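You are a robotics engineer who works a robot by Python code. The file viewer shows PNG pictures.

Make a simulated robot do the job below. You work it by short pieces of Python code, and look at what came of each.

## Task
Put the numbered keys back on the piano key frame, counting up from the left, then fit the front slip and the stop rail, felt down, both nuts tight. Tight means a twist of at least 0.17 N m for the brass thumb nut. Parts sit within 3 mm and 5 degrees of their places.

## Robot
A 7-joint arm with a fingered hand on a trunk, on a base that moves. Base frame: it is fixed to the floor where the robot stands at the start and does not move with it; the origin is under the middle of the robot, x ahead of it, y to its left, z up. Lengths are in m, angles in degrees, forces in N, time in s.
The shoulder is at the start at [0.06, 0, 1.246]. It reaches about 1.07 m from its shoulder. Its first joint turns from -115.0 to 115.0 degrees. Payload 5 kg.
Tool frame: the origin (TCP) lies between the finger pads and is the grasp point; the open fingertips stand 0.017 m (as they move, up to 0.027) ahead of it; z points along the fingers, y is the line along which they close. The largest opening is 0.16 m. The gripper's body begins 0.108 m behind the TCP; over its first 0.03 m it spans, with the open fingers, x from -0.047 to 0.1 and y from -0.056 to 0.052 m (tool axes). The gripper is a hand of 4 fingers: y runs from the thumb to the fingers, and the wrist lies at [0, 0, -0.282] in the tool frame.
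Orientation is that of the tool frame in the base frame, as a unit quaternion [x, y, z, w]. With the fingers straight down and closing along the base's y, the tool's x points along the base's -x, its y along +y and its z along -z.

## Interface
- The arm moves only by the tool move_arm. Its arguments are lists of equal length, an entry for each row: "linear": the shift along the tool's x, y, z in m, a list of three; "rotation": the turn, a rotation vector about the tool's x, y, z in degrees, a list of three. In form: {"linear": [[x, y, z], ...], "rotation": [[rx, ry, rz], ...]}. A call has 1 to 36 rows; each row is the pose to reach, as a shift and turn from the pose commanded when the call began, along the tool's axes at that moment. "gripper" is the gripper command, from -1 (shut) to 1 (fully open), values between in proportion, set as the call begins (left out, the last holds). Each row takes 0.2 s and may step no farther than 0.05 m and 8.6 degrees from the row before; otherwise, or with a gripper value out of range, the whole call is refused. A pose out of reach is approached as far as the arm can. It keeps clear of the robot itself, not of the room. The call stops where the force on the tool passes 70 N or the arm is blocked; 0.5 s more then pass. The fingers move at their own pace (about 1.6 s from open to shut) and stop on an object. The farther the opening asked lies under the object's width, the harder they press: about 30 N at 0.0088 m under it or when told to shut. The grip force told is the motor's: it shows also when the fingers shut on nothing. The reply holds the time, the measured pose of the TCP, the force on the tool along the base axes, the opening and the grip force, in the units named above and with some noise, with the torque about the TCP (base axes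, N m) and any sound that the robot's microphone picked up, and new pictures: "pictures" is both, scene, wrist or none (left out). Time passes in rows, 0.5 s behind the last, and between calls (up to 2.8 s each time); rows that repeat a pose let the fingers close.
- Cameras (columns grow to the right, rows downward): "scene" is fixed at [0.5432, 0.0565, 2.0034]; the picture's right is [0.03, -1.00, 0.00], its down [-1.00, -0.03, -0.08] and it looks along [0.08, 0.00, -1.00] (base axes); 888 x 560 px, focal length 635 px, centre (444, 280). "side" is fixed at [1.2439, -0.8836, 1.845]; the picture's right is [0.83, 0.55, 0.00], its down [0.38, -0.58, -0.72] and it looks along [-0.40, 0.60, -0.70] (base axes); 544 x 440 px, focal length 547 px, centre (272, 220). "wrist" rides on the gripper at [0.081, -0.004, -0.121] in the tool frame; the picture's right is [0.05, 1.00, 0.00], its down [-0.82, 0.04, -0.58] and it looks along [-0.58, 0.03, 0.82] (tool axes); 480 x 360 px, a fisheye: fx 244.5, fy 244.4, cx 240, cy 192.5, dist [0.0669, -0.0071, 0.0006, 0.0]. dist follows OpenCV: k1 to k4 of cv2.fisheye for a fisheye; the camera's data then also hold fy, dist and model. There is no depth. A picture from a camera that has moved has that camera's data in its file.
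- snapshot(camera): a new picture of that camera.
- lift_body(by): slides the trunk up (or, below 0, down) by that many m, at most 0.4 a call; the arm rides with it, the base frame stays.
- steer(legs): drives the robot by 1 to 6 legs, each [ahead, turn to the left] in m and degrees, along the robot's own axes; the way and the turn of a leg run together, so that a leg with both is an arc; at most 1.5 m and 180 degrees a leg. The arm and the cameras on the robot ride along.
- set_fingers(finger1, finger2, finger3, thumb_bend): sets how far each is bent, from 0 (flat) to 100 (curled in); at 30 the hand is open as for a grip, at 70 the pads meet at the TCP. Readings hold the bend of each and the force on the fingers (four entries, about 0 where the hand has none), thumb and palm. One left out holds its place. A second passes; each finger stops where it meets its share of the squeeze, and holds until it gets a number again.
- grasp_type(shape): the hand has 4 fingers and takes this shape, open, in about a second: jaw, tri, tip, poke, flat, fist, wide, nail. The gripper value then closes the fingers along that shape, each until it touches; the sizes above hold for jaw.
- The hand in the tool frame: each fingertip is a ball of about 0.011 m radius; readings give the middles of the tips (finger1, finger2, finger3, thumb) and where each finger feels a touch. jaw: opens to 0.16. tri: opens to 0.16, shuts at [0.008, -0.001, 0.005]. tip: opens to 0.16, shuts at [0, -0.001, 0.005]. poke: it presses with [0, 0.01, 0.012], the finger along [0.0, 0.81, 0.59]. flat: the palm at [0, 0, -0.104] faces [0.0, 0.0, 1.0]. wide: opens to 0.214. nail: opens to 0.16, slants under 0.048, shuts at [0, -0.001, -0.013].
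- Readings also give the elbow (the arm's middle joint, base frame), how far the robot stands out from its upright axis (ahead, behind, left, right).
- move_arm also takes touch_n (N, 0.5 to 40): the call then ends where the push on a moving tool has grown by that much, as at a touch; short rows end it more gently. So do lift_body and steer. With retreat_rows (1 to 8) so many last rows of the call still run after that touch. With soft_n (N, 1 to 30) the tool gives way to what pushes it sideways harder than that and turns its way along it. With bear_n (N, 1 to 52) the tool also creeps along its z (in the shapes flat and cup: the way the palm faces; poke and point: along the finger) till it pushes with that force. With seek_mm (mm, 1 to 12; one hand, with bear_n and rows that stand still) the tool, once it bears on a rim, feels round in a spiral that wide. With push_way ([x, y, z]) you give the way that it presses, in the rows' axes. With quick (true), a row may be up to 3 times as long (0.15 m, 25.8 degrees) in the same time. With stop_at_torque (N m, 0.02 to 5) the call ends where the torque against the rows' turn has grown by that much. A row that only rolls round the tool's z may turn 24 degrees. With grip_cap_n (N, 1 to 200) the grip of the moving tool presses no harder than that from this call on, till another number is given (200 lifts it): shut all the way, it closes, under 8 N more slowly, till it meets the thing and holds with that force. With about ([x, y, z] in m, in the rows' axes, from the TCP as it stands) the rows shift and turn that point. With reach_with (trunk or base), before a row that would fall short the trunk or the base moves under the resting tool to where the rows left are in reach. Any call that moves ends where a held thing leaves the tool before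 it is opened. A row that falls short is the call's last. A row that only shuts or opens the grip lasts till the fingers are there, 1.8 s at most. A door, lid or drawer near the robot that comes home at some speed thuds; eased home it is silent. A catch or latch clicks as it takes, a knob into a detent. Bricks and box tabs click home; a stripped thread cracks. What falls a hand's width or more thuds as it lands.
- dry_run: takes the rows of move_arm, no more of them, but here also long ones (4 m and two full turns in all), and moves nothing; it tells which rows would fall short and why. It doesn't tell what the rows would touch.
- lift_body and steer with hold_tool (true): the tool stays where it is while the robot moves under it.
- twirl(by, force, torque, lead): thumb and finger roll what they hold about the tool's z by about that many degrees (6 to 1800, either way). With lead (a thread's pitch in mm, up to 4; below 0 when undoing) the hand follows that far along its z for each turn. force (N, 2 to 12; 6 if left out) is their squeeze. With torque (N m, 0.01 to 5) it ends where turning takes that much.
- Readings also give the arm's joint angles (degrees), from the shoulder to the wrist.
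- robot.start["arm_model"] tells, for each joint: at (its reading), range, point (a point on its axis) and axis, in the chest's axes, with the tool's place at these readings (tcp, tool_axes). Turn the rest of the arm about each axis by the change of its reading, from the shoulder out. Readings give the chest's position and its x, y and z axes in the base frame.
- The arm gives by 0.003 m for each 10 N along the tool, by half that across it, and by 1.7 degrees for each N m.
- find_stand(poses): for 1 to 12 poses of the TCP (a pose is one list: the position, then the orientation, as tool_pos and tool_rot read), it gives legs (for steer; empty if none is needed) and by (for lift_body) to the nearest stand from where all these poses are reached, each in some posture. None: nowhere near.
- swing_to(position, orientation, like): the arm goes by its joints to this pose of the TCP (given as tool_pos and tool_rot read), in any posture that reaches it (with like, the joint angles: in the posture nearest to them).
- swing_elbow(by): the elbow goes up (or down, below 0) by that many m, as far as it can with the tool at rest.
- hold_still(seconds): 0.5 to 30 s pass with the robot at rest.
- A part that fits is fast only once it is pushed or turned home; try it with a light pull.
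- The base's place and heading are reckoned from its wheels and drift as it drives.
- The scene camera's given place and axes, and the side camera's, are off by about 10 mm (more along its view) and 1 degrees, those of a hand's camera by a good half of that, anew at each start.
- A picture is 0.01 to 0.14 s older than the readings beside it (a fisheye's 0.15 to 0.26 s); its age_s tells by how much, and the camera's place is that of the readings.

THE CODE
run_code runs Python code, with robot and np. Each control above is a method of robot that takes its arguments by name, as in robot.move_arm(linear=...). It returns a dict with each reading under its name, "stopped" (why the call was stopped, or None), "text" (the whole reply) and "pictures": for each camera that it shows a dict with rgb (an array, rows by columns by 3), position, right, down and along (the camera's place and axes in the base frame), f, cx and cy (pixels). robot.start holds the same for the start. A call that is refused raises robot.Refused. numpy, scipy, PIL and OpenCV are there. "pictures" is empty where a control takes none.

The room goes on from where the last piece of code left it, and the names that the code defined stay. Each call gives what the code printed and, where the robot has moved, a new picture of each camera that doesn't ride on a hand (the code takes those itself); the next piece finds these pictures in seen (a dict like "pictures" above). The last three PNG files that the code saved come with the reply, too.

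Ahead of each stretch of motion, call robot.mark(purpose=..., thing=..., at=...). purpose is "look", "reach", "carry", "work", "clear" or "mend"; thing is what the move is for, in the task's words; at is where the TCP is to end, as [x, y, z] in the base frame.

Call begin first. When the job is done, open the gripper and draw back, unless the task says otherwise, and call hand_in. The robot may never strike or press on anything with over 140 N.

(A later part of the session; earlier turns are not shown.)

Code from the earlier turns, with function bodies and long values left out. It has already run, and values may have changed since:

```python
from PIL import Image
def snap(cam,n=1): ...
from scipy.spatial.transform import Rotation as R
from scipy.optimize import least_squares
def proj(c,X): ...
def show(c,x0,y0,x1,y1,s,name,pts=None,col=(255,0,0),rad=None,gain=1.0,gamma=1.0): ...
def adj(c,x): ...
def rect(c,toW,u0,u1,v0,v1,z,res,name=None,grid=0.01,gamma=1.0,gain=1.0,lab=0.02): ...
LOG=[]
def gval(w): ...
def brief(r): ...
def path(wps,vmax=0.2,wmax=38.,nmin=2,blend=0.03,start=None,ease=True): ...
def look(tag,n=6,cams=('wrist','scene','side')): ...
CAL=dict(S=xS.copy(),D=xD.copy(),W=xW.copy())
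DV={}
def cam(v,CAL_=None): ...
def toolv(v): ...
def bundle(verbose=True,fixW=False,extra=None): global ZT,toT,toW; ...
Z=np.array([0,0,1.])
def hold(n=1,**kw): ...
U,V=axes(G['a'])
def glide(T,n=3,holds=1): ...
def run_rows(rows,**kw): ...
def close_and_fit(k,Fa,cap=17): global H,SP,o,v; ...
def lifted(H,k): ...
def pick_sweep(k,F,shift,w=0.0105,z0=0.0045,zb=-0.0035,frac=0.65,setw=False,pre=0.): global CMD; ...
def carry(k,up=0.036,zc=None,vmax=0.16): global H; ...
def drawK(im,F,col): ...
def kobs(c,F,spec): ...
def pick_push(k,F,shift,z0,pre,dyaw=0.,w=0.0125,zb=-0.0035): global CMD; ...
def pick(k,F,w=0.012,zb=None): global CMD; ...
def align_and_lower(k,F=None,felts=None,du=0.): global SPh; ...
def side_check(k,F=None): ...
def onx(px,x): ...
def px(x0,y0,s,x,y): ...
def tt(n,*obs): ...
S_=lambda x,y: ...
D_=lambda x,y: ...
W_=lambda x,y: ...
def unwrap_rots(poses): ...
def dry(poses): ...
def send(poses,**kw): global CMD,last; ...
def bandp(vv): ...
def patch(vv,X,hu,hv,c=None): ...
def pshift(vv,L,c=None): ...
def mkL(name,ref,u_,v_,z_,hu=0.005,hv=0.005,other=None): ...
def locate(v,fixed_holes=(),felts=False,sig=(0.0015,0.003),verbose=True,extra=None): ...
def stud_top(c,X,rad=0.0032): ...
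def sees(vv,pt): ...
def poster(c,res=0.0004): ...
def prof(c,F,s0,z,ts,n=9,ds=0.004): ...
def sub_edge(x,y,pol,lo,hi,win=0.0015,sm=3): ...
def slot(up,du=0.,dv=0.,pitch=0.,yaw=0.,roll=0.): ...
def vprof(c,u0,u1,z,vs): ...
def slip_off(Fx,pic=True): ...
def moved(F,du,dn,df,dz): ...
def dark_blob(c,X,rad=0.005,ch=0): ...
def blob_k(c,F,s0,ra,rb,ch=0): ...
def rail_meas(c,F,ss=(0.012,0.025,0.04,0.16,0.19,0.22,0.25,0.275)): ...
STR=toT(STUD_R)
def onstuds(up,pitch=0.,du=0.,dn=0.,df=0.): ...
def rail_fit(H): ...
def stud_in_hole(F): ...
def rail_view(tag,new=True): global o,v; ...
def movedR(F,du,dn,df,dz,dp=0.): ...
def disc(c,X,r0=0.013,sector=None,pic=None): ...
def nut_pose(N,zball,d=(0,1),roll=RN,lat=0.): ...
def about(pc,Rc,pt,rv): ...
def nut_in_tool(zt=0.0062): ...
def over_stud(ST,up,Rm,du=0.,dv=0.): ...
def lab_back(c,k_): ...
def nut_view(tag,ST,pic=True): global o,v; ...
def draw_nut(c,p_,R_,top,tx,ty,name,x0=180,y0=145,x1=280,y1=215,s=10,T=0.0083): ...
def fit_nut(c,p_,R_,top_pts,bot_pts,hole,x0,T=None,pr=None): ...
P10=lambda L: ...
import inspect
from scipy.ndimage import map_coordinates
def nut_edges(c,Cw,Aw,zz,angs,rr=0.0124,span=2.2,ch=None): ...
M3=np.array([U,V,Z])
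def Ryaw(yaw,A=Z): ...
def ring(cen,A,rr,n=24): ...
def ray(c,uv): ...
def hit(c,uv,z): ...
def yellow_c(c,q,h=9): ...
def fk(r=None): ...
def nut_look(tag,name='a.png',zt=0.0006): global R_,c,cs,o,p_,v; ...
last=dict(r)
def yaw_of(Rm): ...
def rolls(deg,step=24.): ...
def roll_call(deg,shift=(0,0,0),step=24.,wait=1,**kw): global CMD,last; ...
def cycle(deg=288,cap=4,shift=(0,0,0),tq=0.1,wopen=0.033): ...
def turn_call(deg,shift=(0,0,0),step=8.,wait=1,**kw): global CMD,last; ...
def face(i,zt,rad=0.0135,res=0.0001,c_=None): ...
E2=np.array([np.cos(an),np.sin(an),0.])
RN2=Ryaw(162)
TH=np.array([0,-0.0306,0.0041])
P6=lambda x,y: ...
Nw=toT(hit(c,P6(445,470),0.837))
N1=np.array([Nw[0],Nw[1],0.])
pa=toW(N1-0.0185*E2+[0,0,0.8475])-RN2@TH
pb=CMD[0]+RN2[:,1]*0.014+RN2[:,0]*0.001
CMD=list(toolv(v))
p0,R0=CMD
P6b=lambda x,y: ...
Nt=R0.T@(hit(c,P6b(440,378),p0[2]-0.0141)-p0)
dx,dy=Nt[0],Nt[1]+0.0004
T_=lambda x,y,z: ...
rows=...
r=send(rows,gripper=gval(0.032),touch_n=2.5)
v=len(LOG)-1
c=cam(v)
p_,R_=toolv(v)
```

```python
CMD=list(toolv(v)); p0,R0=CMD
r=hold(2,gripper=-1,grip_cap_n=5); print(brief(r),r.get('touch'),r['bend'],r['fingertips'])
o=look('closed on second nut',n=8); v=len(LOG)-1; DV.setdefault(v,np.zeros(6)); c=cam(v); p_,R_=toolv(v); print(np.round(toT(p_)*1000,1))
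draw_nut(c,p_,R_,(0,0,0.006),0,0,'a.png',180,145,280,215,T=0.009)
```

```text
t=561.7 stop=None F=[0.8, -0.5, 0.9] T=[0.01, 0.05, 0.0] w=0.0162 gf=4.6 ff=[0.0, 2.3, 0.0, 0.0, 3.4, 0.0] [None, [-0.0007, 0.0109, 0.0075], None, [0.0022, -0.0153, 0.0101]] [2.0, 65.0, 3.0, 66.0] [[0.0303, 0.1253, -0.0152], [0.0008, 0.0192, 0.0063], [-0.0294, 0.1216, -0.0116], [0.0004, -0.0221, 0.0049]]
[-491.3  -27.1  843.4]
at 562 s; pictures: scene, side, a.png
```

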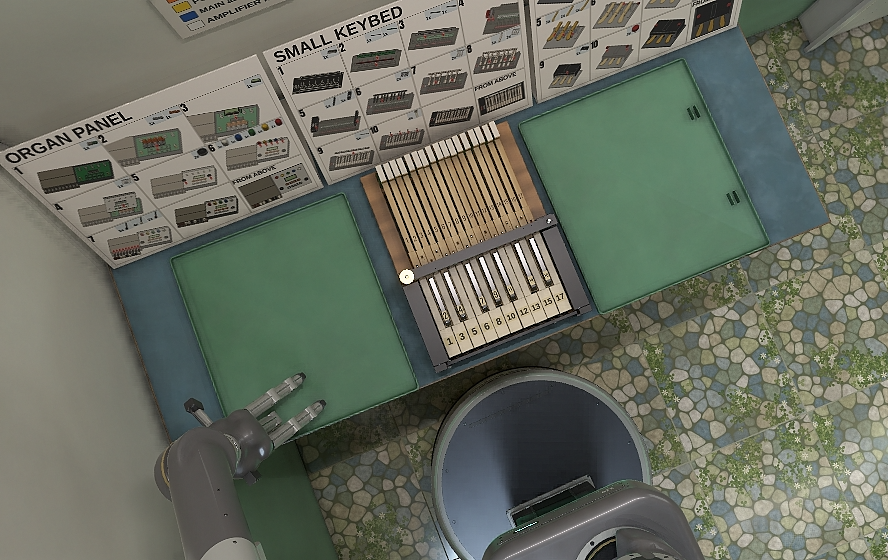

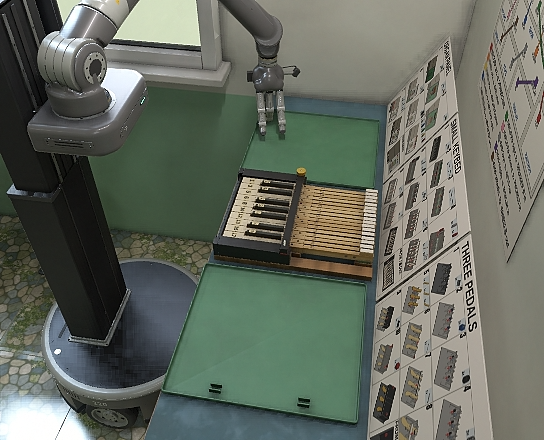

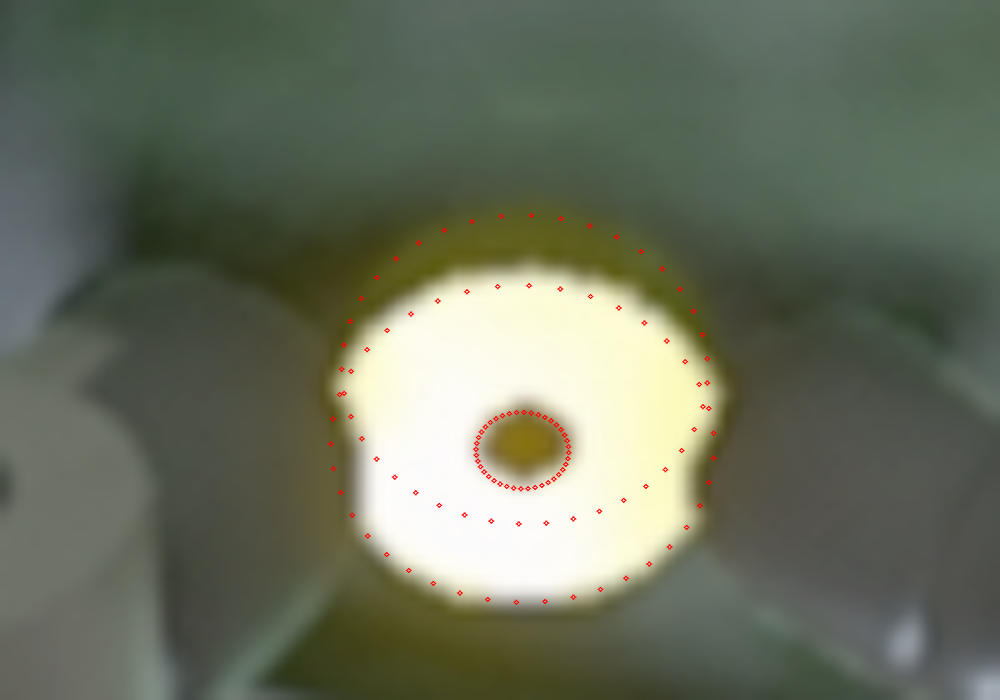

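```python
CMD=list(toolv(v)); p0,R0=CMD; R90=Ryaw(90)
QN=np.array([0.0,0.0001,0.0068]); HN=0.0135
p_h=toW(np.array(STR)+[0,0,0.050])-R90@np.array([QN[0],QN[1],0])
robot.mark(purpose='carry',thing='second thumb nut',at=[float(a) for a in toW(np.array(STR)+[0,0,0.017])])
r=send([(p0+z*Z,R0) for z in(0.002,0.007,0.015,0.024)]); print(brief(r),r.get('touch'),r['bend'])
ff=r['finger forces']
if r['stopped'] is None and ff[1]>2 and ff[4]>2 and r['grip_width']>0.014:
    rows=path([(toW(np.array([-0.46,-0.015,0.925])),Ryaw(155)),(toW(np.array([-0.25,0.04,0.962])),Ryaw(128)),(p_h,R90)],vmax=0.2,wmax=36)+[(p_h,R90)]
    print(len(rows),dry(rows)); r=run_rows(rows); print(brief(r),r.get('touch'),r['joint angles'],r["joints allow a turn about the tool's z of"])
o=look('second nut over stud',n=12); v=len(LOG)-1; DV.setdefault(v,np.zeros(6)); c=cam(v); p_,R_=toolv(v); print(np.round(toT(p_)*1000,1),np.round(M3@R_,3))
SW=toW(np.array(STR)); show(c,190,115,280,215,9,'a.png',pts=proj(c,np.r_[ring(SW,Z,0.00225,12),ring(SW-0.0138*Z,Z,0.003,12),ring(p_+R_@QN,-R_[:,2],0.0124),ring(p_+R_@QN,-R_[:,2],0.003,12)]),gamma=.7); show(c,0,0,480,360,2,'b.png',gamma=.8)
```

```text
t=563.0 stop=None F=[0.7, -0.1, -0.3] T=[0.02, 0.02, 0.01] w=0.0177 gf=5.0 ff=[0.1, 5.1, 0.0, 0.0, 5.0, 0.0] [None, [-0.0002, 0.0115, 0.0066], None, [0.0009, -0.0126, 0.0054]] [23.0, 66.0, 16.0, 65.0]
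21 every row is in reach
fingertips at the last pose, as now bent (base frame): [[0.843, -0.056, 0.955], [0.781, -0.116, 0.951], [0.873, -0.109, 0.957], [0.744, -0.133, 0.953]]
t=567.3 stop=None F=[0.6, 0.4, -0.3] T=[-0.01, -0.01, 0.02] w=0.0176 gf=4.9 ff=[0.0, 4.8, 0.0, 0.0, 4.6, 0.1] [None, [0.0004, 0.0107, 0.0058], None, [0.0002, -0.0105, 0.0058]] [5.7, 37.9, -15.0, 106.1, 4.4, 44.1, -40.2] [290.0, -170.0]
[134.1 132.3 955.8] [[-1.    -0.002 -0.007]
 [-0.002  1.     0.004]
 [ 0.007  0.004 -1.   ]]
at 567 s; pictures: scene, side, a.png, b.png
```

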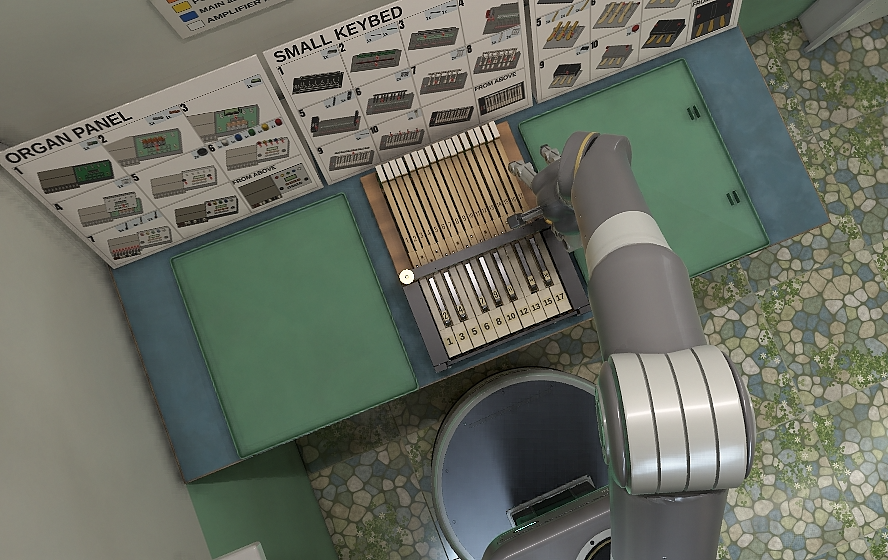

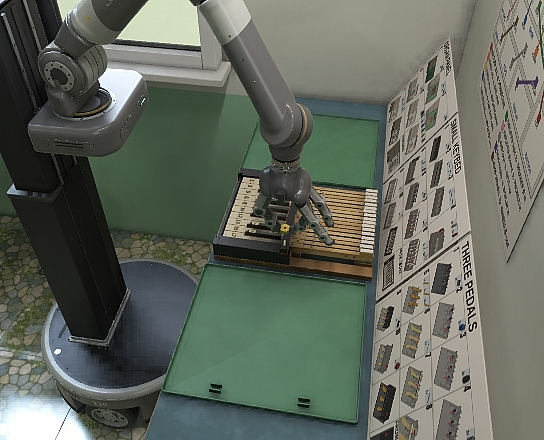

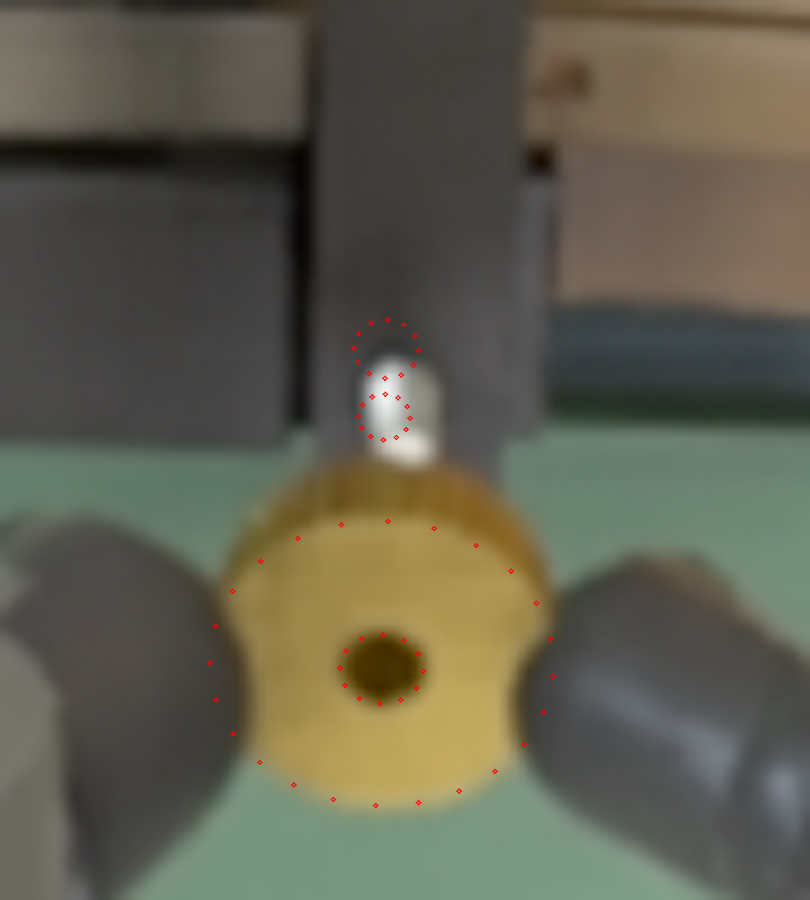

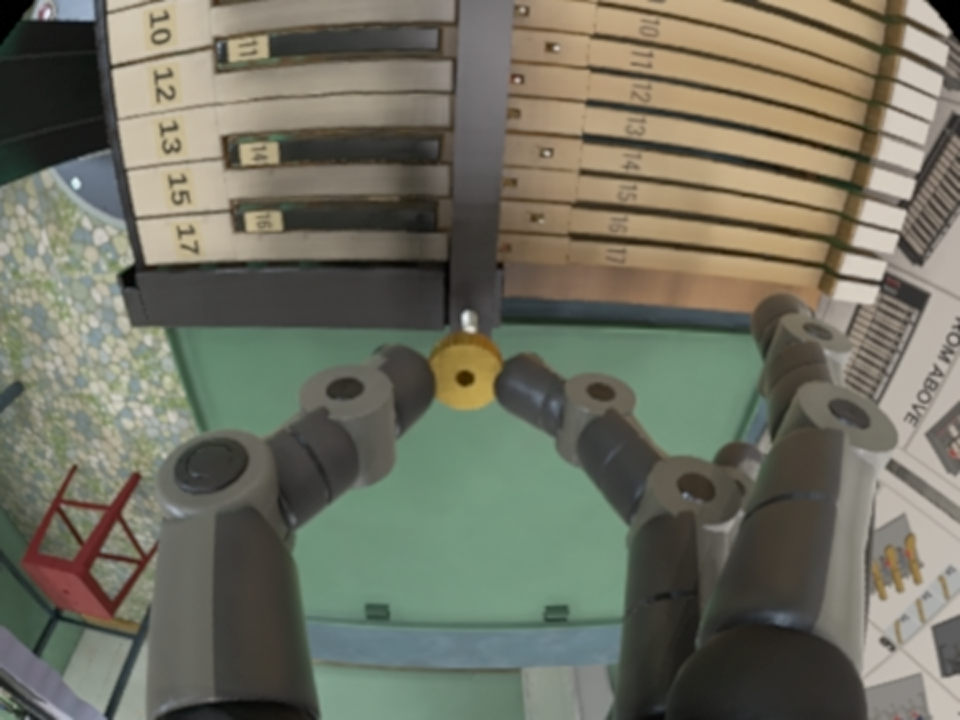

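```python
print(last['tool_pos'],np.round(p_h,4),np.round(p_,4))
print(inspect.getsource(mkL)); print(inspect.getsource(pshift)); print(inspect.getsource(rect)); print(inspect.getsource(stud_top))
for k,x in list(globals().items()):
    if isinstance(x,list) and x and isinstance(x[0],dict) and 'X' in x[0]: print(k,[(L['n'],L.get('ref',L.get('v')),np.round(toT(L['X'])*1000).astype(int).tolist()) for L in x])
for i in range(105,len(LOG)): print(i,LOG[i]['tag'],np.round(toT(toolv(i)[0])*1000).astype(int) if i in DV else '', end=' | ')
```

```text
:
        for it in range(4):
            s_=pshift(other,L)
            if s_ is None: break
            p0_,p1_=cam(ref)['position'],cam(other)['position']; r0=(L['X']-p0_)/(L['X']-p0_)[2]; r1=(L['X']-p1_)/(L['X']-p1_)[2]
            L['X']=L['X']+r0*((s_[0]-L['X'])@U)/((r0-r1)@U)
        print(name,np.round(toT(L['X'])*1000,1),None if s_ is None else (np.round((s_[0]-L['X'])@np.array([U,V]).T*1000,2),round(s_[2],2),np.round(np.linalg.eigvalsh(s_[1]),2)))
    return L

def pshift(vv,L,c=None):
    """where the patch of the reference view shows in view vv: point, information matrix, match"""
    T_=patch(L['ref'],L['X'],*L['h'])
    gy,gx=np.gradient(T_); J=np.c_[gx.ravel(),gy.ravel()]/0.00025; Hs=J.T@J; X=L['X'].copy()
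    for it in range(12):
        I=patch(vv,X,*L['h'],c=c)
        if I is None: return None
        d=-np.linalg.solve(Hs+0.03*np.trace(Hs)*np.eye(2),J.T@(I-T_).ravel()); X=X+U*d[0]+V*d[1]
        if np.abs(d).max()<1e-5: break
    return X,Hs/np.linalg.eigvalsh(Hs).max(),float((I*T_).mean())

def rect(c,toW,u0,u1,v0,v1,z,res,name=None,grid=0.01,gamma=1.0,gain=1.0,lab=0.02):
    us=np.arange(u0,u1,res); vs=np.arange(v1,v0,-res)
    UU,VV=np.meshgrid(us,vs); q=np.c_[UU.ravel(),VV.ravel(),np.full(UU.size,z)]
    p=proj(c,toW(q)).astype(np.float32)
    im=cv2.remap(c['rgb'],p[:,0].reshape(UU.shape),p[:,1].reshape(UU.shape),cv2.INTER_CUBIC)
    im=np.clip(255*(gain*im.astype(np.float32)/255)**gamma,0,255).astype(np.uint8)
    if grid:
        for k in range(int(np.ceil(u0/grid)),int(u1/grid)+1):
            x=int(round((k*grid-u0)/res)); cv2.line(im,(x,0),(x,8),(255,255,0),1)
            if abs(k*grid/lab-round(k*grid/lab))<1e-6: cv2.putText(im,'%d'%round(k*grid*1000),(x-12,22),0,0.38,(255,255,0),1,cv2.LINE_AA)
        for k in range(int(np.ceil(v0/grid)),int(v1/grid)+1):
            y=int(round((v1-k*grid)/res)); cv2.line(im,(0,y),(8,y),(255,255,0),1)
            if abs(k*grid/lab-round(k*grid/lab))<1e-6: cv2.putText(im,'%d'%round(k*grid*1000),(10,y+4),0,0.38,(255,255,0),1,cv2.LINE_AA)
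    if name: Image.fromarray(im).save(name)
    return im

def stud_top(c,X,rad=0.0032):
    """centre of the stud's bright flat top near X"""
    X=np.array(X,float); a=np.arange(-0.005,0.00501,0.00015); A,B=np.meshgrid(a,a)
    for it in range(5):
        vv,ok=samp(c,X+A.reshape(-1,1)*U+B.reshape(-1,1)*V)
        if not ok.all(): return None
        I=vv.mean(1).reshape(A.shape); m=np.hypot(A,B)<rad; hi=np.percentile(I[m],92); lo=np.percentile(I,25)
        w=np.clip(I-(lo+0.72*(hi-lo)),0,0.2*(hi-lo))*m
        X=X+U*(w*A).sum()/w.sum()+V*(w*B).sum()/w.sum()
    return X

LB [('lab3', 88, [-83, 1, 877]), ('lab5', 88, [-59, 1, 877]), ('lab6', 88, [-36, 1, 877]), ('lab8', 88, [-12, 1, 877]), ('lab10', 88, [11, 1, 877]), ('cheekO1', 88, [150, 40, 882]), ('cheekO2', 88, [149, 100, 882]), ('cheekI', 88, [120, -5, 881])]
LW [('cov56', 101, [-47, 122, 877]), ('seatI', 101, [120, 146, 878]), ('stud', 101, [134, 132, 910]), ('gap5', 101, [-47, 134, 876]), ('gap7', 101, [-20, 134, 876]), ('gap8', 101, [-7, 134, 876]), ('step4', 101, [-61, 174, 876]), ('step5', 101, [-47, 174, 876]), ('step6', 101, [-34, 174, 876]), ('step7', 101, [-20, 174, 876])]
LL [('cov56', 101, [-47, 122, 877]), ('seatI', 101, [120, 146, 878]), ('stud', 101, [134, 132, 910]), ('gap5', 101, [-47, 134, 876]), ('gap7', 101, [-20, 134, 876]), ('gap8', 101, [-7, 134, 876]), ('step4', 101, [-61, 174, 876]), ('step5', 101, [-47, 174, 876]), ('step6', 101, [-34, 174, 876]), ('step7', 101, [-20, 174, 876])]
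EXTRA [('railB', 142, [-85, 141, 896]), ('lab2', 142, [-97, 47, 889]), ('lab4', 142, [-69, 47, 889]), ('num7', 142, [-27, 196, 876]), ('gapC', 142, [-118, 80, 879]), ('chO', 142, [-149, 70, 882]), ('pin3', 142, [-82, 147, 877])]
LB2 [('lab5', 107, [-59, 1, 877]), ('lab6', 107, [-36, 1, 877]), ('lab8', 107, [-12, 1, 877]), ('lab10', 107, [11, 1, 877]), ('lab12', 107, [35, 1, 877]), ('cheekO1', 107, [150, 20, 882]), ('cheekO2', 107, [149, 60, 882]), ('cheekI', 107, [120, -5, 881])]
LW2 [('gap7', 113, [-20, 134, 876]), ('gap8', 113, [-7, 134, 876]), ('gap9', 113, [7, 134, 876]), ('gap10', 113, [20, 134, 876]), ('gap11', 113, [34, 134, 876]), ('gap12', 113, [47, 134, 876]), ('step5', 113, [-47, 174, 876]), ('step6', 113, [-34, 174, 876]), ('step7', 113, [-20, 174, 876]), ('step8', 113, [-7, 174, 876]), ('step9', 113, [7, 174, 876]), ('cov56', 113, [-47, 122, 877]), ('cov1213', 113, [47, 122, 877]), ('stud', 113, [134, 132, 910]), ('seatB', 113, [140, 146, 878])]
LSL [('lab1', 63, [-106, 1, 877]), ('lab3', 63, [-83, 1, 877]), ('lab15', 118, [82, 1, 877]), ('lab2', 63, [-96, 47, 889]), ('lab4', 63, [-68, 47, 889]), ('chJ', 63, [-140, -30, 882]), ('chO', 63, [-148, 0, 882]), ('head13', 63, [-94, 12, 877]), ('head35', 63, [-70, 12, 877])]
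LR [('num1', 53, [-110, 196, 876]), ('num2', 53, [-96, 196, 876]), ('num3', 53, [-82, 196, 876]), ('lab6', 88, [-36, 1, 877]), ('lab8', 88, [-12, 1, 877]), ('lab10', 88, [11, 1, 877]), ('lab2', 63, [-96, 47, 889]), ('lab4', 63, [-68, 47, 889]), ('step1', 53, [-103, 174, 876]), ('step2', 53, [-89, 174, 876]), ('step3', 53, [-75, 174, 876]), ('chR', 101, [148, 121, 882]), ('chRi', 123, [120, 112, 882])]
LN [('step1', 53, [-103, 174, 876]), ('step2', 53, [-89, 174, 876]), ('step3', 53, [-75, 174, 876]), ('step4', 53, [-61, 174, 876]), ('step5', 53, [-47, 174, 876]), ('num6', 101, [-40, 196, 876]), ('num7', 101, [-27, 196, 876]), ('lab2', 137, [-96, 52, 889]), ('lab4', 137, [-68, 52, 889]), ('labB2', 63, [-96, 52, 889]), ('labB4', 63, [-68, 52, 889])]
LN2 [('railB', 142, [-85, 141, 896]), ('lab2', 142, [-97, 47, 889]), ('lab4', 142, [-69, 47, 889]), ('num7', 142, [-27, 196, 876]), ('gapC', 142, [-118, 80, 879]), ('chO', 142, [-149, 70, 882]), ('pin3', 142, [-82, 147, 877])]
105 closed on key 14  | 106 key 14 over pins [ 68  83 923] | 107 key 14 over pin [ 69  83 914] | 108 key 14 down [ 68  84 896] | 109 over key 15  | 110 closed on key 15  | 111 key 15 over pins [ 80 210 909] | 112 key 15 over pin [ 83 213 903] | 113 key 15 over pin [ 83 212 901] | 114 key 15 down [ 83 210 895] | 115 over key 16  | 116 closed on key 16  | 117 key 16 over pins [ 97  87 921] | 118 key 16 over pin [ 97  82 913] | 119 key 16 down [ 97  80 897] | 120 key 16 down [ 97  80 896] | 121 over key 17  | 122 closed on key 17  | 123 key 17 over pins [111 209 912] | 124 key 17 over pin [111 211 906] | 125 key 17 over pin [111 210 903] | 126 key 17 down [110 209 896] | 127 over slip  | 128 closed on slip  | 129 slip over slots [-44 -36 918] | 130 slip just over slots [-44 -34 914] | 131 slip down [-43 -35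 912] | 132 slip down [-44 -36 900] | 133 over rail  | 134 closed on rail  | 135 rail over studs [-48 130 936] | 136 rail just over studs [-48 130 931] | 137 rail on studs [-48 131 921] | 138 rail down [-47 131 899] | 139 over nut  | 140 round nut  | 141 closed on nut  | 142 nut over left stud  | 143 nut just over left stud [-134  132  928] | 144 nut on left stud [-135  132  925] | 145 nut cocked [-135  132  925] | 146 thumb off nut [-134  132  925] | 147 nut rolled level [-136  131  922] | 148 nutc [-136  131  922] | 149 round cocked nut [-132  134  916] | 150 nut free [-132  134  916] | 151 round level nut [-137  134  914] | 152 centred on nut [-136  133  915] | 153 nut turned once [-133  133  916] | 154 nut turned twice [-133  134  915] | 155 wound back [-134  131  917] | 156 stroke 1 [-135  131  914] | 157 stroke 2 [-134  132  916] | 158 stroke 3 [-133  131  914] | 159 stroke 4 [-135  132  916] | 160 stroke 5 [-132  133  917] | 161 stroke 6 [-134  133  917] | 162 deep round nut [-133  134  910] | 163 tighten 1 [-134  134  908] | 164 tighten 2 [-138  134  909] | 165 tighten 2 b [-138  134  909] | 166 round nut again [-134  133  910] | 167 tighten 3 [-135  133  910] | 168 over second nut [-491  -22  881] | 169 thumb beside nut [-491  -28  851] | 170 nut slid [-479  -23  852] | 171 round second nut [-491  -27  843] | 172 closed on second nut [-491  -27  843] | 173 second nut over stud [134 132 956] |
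at 567 s; pictures: none, as the robot has not moved
```

```python
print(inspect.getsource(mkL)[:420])
a=rect(cam(v),toW,0.0,0.16,-0.04,0.26,0.8765,0.0004,None,gamma=.8)
b=rect(cam(126),toW,0.0,0.16,-0.04,0.26,0.8765,0.0004,None,gamma=.8)
d=rect(cam(138),toW,0.0,0.16,-0.04,0.26,0.8765,0.0004,None,gamma=.8)
e=rect(cam(120),toW,0.0,0.16,-0.04,0.26,0.8765,0.0004,None,gamma=.8)
Image.fromarray(np.hstack([a,b,d,e])).save('a.png')
```

```text
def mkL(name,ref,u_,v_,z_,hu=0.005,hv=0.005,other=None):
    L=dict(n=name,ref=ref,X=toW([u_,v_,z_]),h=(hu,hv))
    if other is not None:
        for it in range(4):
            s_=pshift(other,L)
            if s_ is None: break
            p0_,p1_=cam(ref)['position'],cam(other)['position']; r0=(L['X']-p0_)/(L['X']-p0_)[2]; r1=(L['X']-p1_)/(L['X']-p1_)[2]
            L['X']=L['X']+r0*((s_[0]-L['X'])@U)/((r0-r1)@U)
at 567 s; pictures: a.png
```

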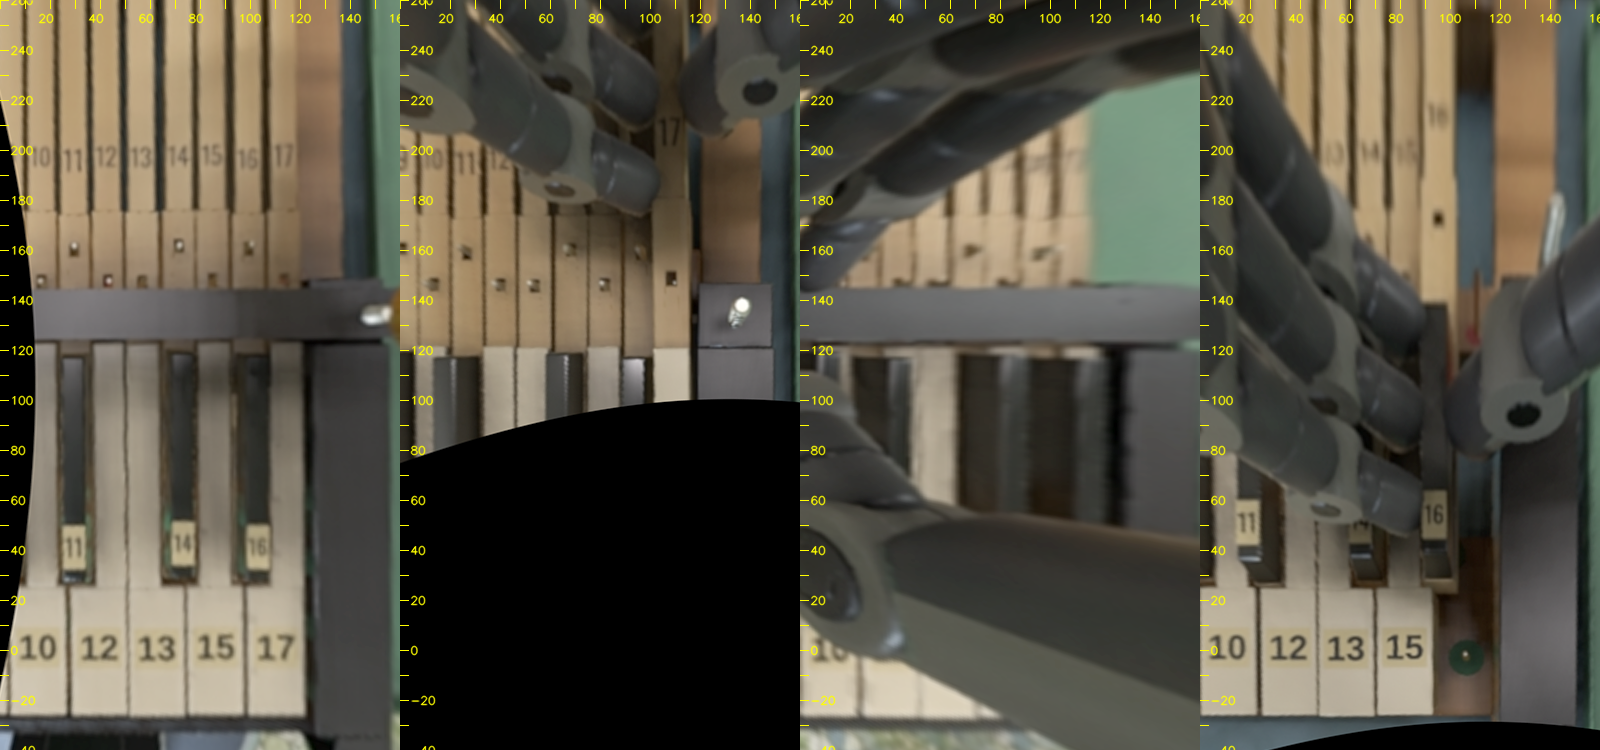

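```python
LRT=[mkL('lab10',120,0.0115,0.001,0.877,0.008,0.007),mkL('lab12',120,0.035,0.001,0.877,0.008,0.007),mkL('lab13',120,0.0585,0.001,0.877,0.008,0.007),mkL('lab15',120,0.082,0.001,0.877,0.008,0.007),
     mkL('head1213',120,0.047,0.020,0.877,0.005,0.003),mkL('num11',126,0.027,0.196,0.876,0.006,0.007),mkL('num10',126,0.0135,0.197,0.876,0.005,0.007),
     mkL('step10',126,0.0203,0.174,0.876,0.005,0.005),mkL('step11',126,0.034,0.174,0.876,0.005,0.005),mkL('gap12',126,0.0475,0.160,0.876,0.004,0.006),mkL('gap15',126,0.088,0.155,0.876,0.003,0.005)]
DV[v]=np.r_[-0.0035*U-0.001*V,0,0,0]
locate(v,extra=LRT,sig=(0.006,0.006))
for L in LRT:
    s_=pshift(v,L); print(L['n'],None if s_ is None else (np.round(M3[:2]@(s_[0]-L['X'])*1000,2),round(s_[2],2)))
c=cam(v); p_,R_=toolv(v); print(np.round(toT(p_)*1000,1),np.round(M3@R_,3))
show(c,190,115,280,215,9,'a.png',pts=proj(c,np.r_[ring(SW,Z,0.00225,12),ring(SW-0.0138*Z,Z,0.003,12),ring(p_+R_@QN,-R_[:,2],0.0124),ring(p_+R_@QN+R_[:,2]*0.009,-R_[:,2],0.0124),ring(p_+R_@QN,-R_[:,2],0.003,12)]),gamma=.7)
```

```text
view 173 lab12 lab13 lab15 head1213 num11 step10 step11 gap12 gap15 rms/sig 0.27 corr mm [-2.9 -1.1 -0.1] deg [ 0.15  0.12 -0.32]
lab10 None
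lab12 (array([0.  , 0.08]), 0.97)
lab13 (array([ 0.08, -0.01]), 0.94)
lab15 (array([ 0.15, -0.07]), 0.92)
head1213 (array([-0.18,  0.88]), 0.98)
num11 (array([0.05, 1.71]), 0.9)
num10 (array([0.02, 0.85]), 0.9)
step10 (array([0.04, 1.02]), 0.99)
step11 (array([-0.06,  0.35]), 0.99)
gap12 (array([-0.03, -0.09]), 1.0)
gap15 (array([-0.08,  1.66]), 0.95)
[131.  131.  955.6] [[-1.     0.004 -0.009]
 [ 0.004  1.     0.006]
 [ 0.009  0.006 -1.   ]]
at 567 s; pictures: a.png
```

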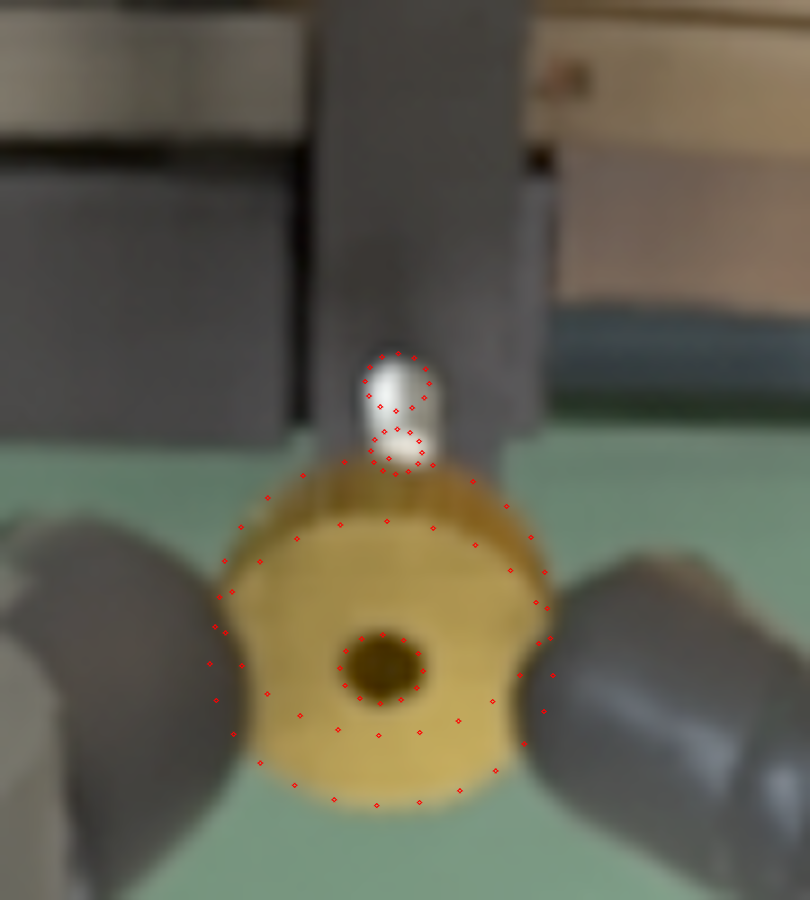

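```python
def auto_nut(i,x0,angs_top=None,verbose=True):
    c=cam(i); p,Rm=toolv(i); x=np.r_[x0,0,0]
    def circ(x,zz,a,rr=0.0124):
        Rn=R.from_rotvec([x[3],x[4],0]).as_matrix(); return proj(c,(x[:3]+np.c_[rr*np.cos(a),rr*np.sin(a),np.full(len(a),zz)]@Rn.T)@Rm.T+p)
    I=c['rgb'].astype(float); I=I[...,0]
    sets=[(0,np.radians(np.r_[-50:51:10,130:231:10]),0.0124),(0.009,np.radians(np.r_[-60:61:10]),0.0124),(0,np.radians(np.r_[0:360:30]),0.003)]
    for it in range(3):
        obs=[]
        for zz,a,rr in sets:
            q0=circ(x,zz,a,rr); t=circ(x,zz,a+.01,rr)-circ(x,zz,a-.01,rr); t/=np.linalg.norm(t,axis=1)[:,None]; n=np.c_[t[:,1],-t[:,0]]; s=np.linspace(-2,2,41); P=[];w=[]
            for k in range(len(a)):
                L=q0[k]+s[:,None]*n[k]; g=map_coordinates(I,[L[:,1],L[:,0]],order=3); d=np.abs(np.gradient(g,s)); j=d.argmax(); P.append(L[j]); w.append(float(0<j<40 and d[j]>5))
            obs.append((np.array(P),n,np.array(w)))
        f=lambda y:np.concatenate([((circ(y,zz,a,rr if rr>0.01 else y[5])-P)*n).sum(1)*w/0.25 for (zz,a,rr),(P,n,w) in zip(sets,obs)]+[[(y[2]-x0[2])/0.0005]])
        s_=least_squares(f,np.r_[x,0.003],x_scale=[.001,.001,.001,.03,.03,.001],loss='soft_l1'); x=s_.x[:5]
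    if verbose: print(i,LOG[i]['tag'],np.round(x[:3]*1000,2),'tilt',np.round(np.degrees(x[3:]),1),'hole r',round(s_.x[5]*1000,2),'rms',round(float(np.std(s_.fun)),2),'tool lean',np.round(np.degrees(Rm.T@-Z)[:2],1))
    return x
for i,x0 in((162,(0,0.0003,0.0003)),(166,(0,0.0008,0.0012)),(167,(0,0,0.001)),(156,(0,0.0008,0.0045)),(142,(0,0.0003,0.0063)),(143,(0,0.0003,0.0063)),(173,(0.0004,0,0.0063))): x=auto_nut(i,np.array(x0))
```

```text
162 deep round nut [-0.01  0.3  -0.06] tilt [ 0.5 -1.5] hole r 3.26 rms 1.56 tool lean [-0.5 -0.1]
166 round nut again [0.65 0.96 0.14] tilt [ 0.6 -1.4] hole r 3.2 rms 1.98 tool lean [-0.4  0.2]
167 tighten 3 [ 0.38  0.28 -0.36] tilt [ 0.2 -1.1] hole r 3.1 rms 2.0 tool lean [-0.4 -0. ]
156 stroke 1 [0.23 0.85 4.06] tilt [-0.  -0.6] hole r 3.11 rms 0.69 tool lean [-0.3  0. ]
142 nut over left stud [0.57 0.4  5.97] tilt [-0.7 -1.2] hole r 2.96 rms 1.13 tool lean [0.4 0.2]
143 nut just over left stud [1.29 0.42 5.05] tilt [-0.5 -0.1] hole r 2.89 rms 0.65 tool lean [0.3 0.2]
173 second nut over stud [1.59 0.22 4.64] tilt [-0.7 -1.3] hole r 2.94 rms 1.13 tool lean [-0.5 -0.4]
at 567 s; pictures: none, as the robot has not moved
```

```python
V173=v
LR2=[mkL('lab13',v,0.0585,0.001,0.877,0.008,0.007),mkL('lab15',v,0.082,0.001,0.877,0.008,0.007),mkL('lab17',v,0.1055,0.001,0.877,0.008,0.007),
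     mkL('lab14',v,0.069,0.047,0.8887,0.004,0.006),mkL('lab16',v,0.0965,0.047,0.8887,0.004,0.006),
     mkL('num13',v,0.054,0.197,0.876,0.006,0.007),mkL('num14',v,0.068,0.197,0.876,0.006,0.007),mkL('num15',v,0.082,0.197,0.876,0.006,0.007),mkL('num16',v,0.096,0.197,0.876,0.006,0.007),
     mkL('pin14',v,0.068,0.160,0.877,0.005,0.005),mkL('pin16',v,0.096,0.160,0.877,0.005,0.005),mkL('railB',v,0.070,0.141,0.8955,0.012,0.002),mkL('gap1213',v,0.0475,0.100,0.877,0.004,0.010)]
EXTRA=LR2
QN=np.array([0.0008,0.0001,0.0058]); HN=0.0138; ST2=np.array([0.1341,0.1327,0.9093])
def over2(up): return toW(ST2+[0,0,up])-R90@(QN+[0,0,HN]),R90
def off2():
    p,Rm=toolv(v); return np.round((toT(p+Rm@(QN+[0,0,HN]))-ST2)*1000,2),np.round(np.degrees(M3[:2]@Rm[:,2]),2)
print(off2()); CMD=list(toolv(v))
r=send(glide(over2(0.003),5,1)); print(brief(r),r.get('touch'))
o=look('second nut just over stud',n=12); v=len(LOG)-1; DV[v]=DV[V173].copy(); locate(v,sig=(0.006,0.006)); c=cam(v); p_,R_=toolv(v); print(off2())
x=auto_nut(v,QN); SW=toW(ST2)
def pic2(name='a.png'):
    a=show(c,190,135,280,215,9,None,pts=proj(c,np.r_[ring(SW,Z,0.00225,12),ring(SW-0.0138*Z,Z,0.003,12),ring(p_+R_@QN,-R_[:,2],0.0124)]),gamma=.7)
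    cs=adj(snap('side',16),CAL['D']); q2=proj(cs,SW)[0]; b=show(cs,int(q2[0])-12,int(q2[1])-14,int(q2[0])+12,int(q2[1])+10,30,None,gamma=.8,pts=proj(cs,np.r_[ring(SW,Z,0.00225,8),ring(SW-0.0138*Z,Z,0.003,8),ring(p_+R_@QN,-R_[:,2],0.0124)]))
    Image.fromarray(np.hstack([a,b])).save(name)
pic2()
```

```text
(array([-4.1 , -1.48, 26.68]), array([-0.54,  0.36]))
t=568.9 stop=None F=[0.7, 0.6, -0.6] T=[0.0, 0.01, 0.0] w=0.0176 gf=5.0 ff=[0.1, 4.9, 0.0, 0.0, 4.7, 0.0] [None, [-0.0003, 0.0108, 0.0057], None, [0.0002, -0.0112, 0.0062]]
view 174 lab13 lab15 lab17 lab14 lab16 num13 num14 num15 num16 pin14 pin16 gap1213 rms/sig 0.18 corr mm [-0.9 -0.2 -0.3] deg [-0.02  0.06  0.09]
(array([3.1 , 1.81, 4.  ]), array([0.1 , 0.12]))
174 second nut just over stud [1.67 0.25 4.55] tilt [-2.5 -1.3] hole r 2.94 rms 1.06 tool lean [ 0.1 -0.1]
at 569 s; pictures: scene, side, a.png
```

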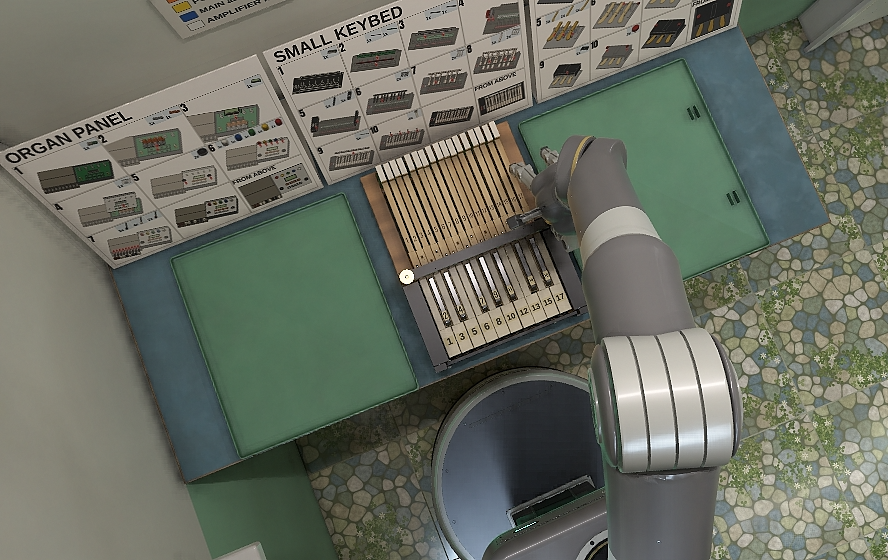

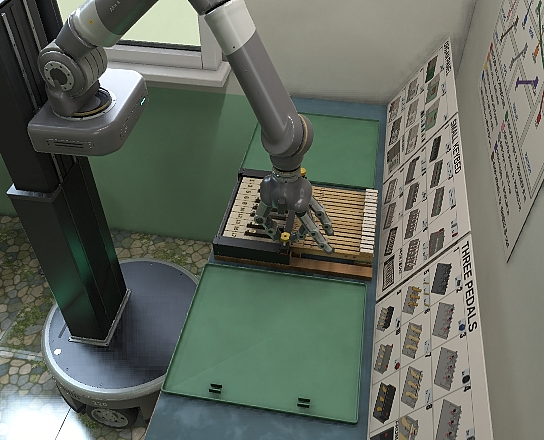

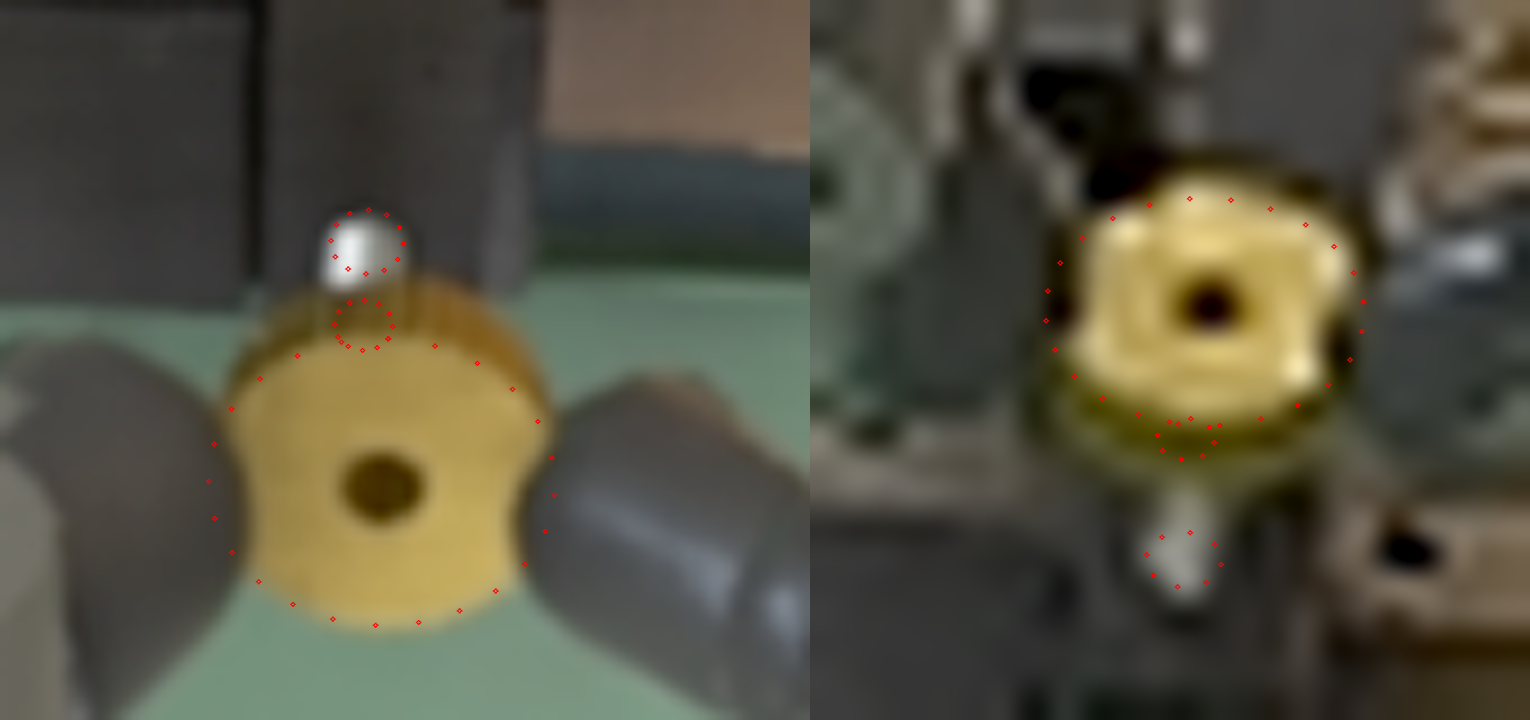

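```python
def step2(up,gain=0.85,n=3,**kw):
    global o,v,c,p_,R_,CMD,r
    CMD=list(toolv(v)); tg=over2(up); d=tg[0]-CMD[0]; d[:2]*=gain
    r=send(glide((CMD[0]+d,CMD[1]),n,1),**kw); print(brief(r),r.get('touch'))
    pv=v; o=look('second nut at stud',n=12); v=len(LOG)-1; DV[v]=DV[pv].copy(); locate(v,sig=(0.006,0.006)); c=cam(v); p_,R_=toolv(v); print(off2()); auto_nut(v,QN); pic2()
step2(0.0015)
```

```text
t=569.8 stop=None F=[-0.2, -0.1, -0.3] T=[-0.02, -0.01, -0.03] w=0.0176 gf=5.5 ff=[0.0, 4.7, 0.0, 0.0, 4.7, 0.0] [None, [-0.0001, 0.0109, 0.0061], None, [0.0, -0.0104, 0.0054]]
view 175 lab13 lab15 lab17 lab14 lab16 num13 num14 num15 num16 pin16 gap1213 rms/sig 0.17 corr mm [ 1.2 -0.3  2.2] deg [0.01 0.03 0.11]
(array([1.27, 1.51, 1.8 ]), array([0.16, 0.13]))
175 second nut at stud [2.25 0.18 3.75] tilt [-1.1 -0.7] hole r 2.92 rms 1.59 tool lean [ 0.2 -0.1]
at 570 s; pictures: scene, side, a.png
```

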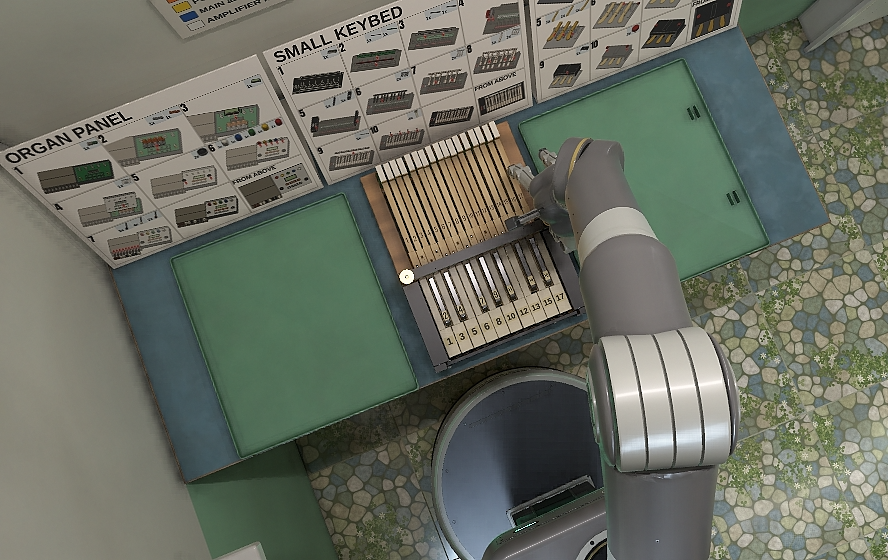

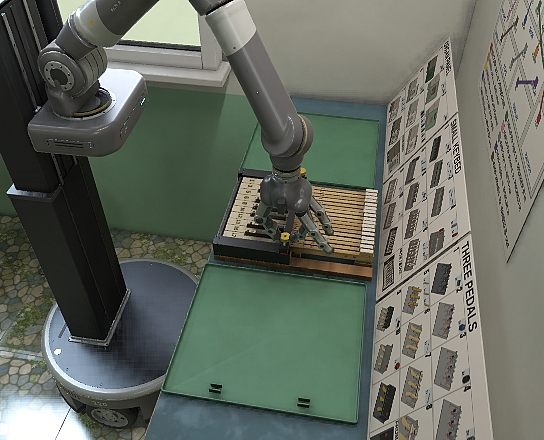

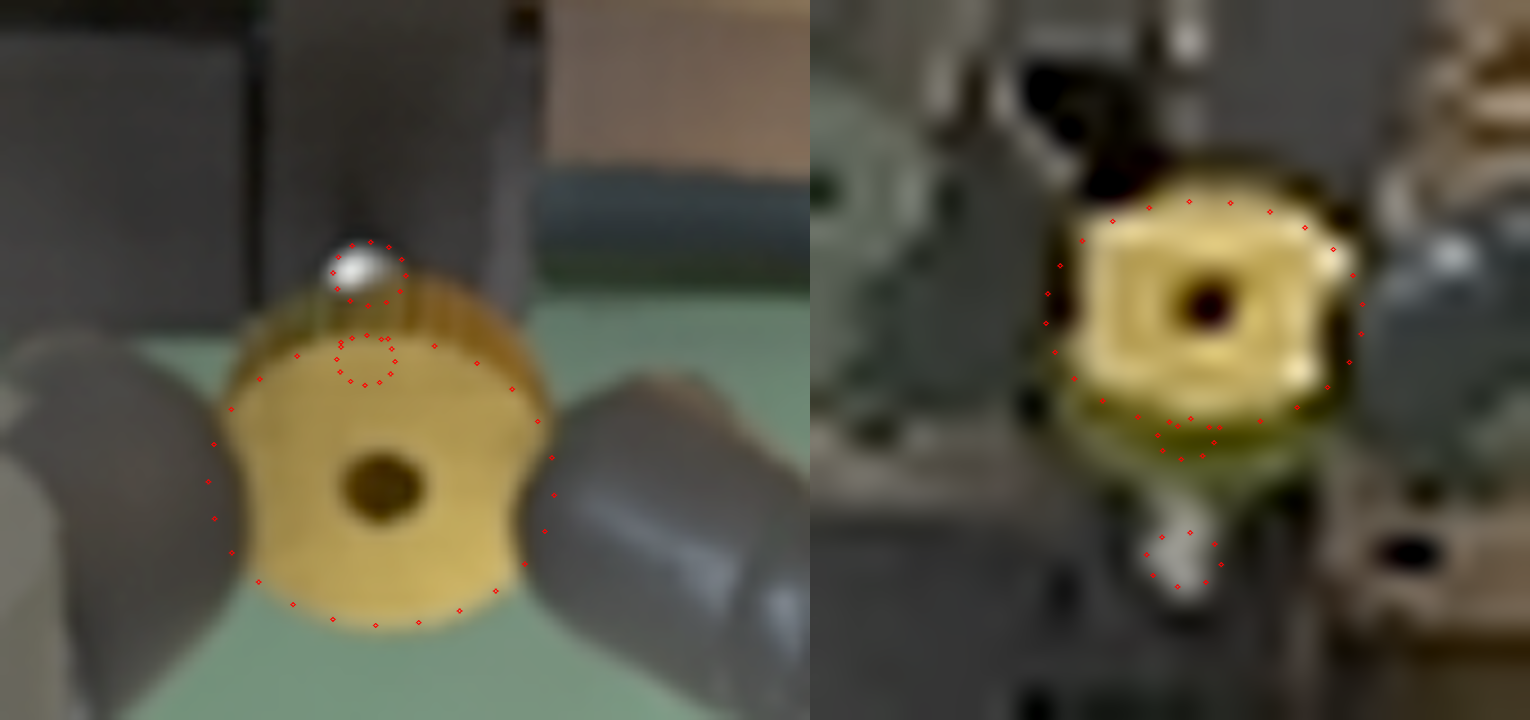

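```python
ST2=np.array([0.1341,0.1323,0.9093]); SW=toW(ST2)
step2(0.0010,gain=0.9,n=2)
```

```text
t=570.5 stop=None F=[0.4, -0.2, -0.9] T=[0.0, -0.02, -0.01] w=0.0176 gf=4.9 ff=[0.0, 4.8, 0.0, 0.0, 4.6, 0.0] [None, [-0.0001, 0.0109, 0.0055], None, [-0.0001, -0.0114, 0.0066]]
view 176 lab13 lab15 lab17 lab14 lab16 num13 num14 num15 num16 pin14 pin16 gap1213 rms/sig 0.14 corr mm [ 0.2 -1.4 -0.3] deg [0.   0.05 0.15]
(array([-0.25,  0.43,  0.5 ]), array([0.16, 0.15]))
176 second nut at stud [1.76 0.2  4.48] tilt [-0.7 -1.2] hole r 2.9 rms 0.73 tool lean [ 0.2 -0.1]
at 571 s; pictures: scene, side, a.png
```

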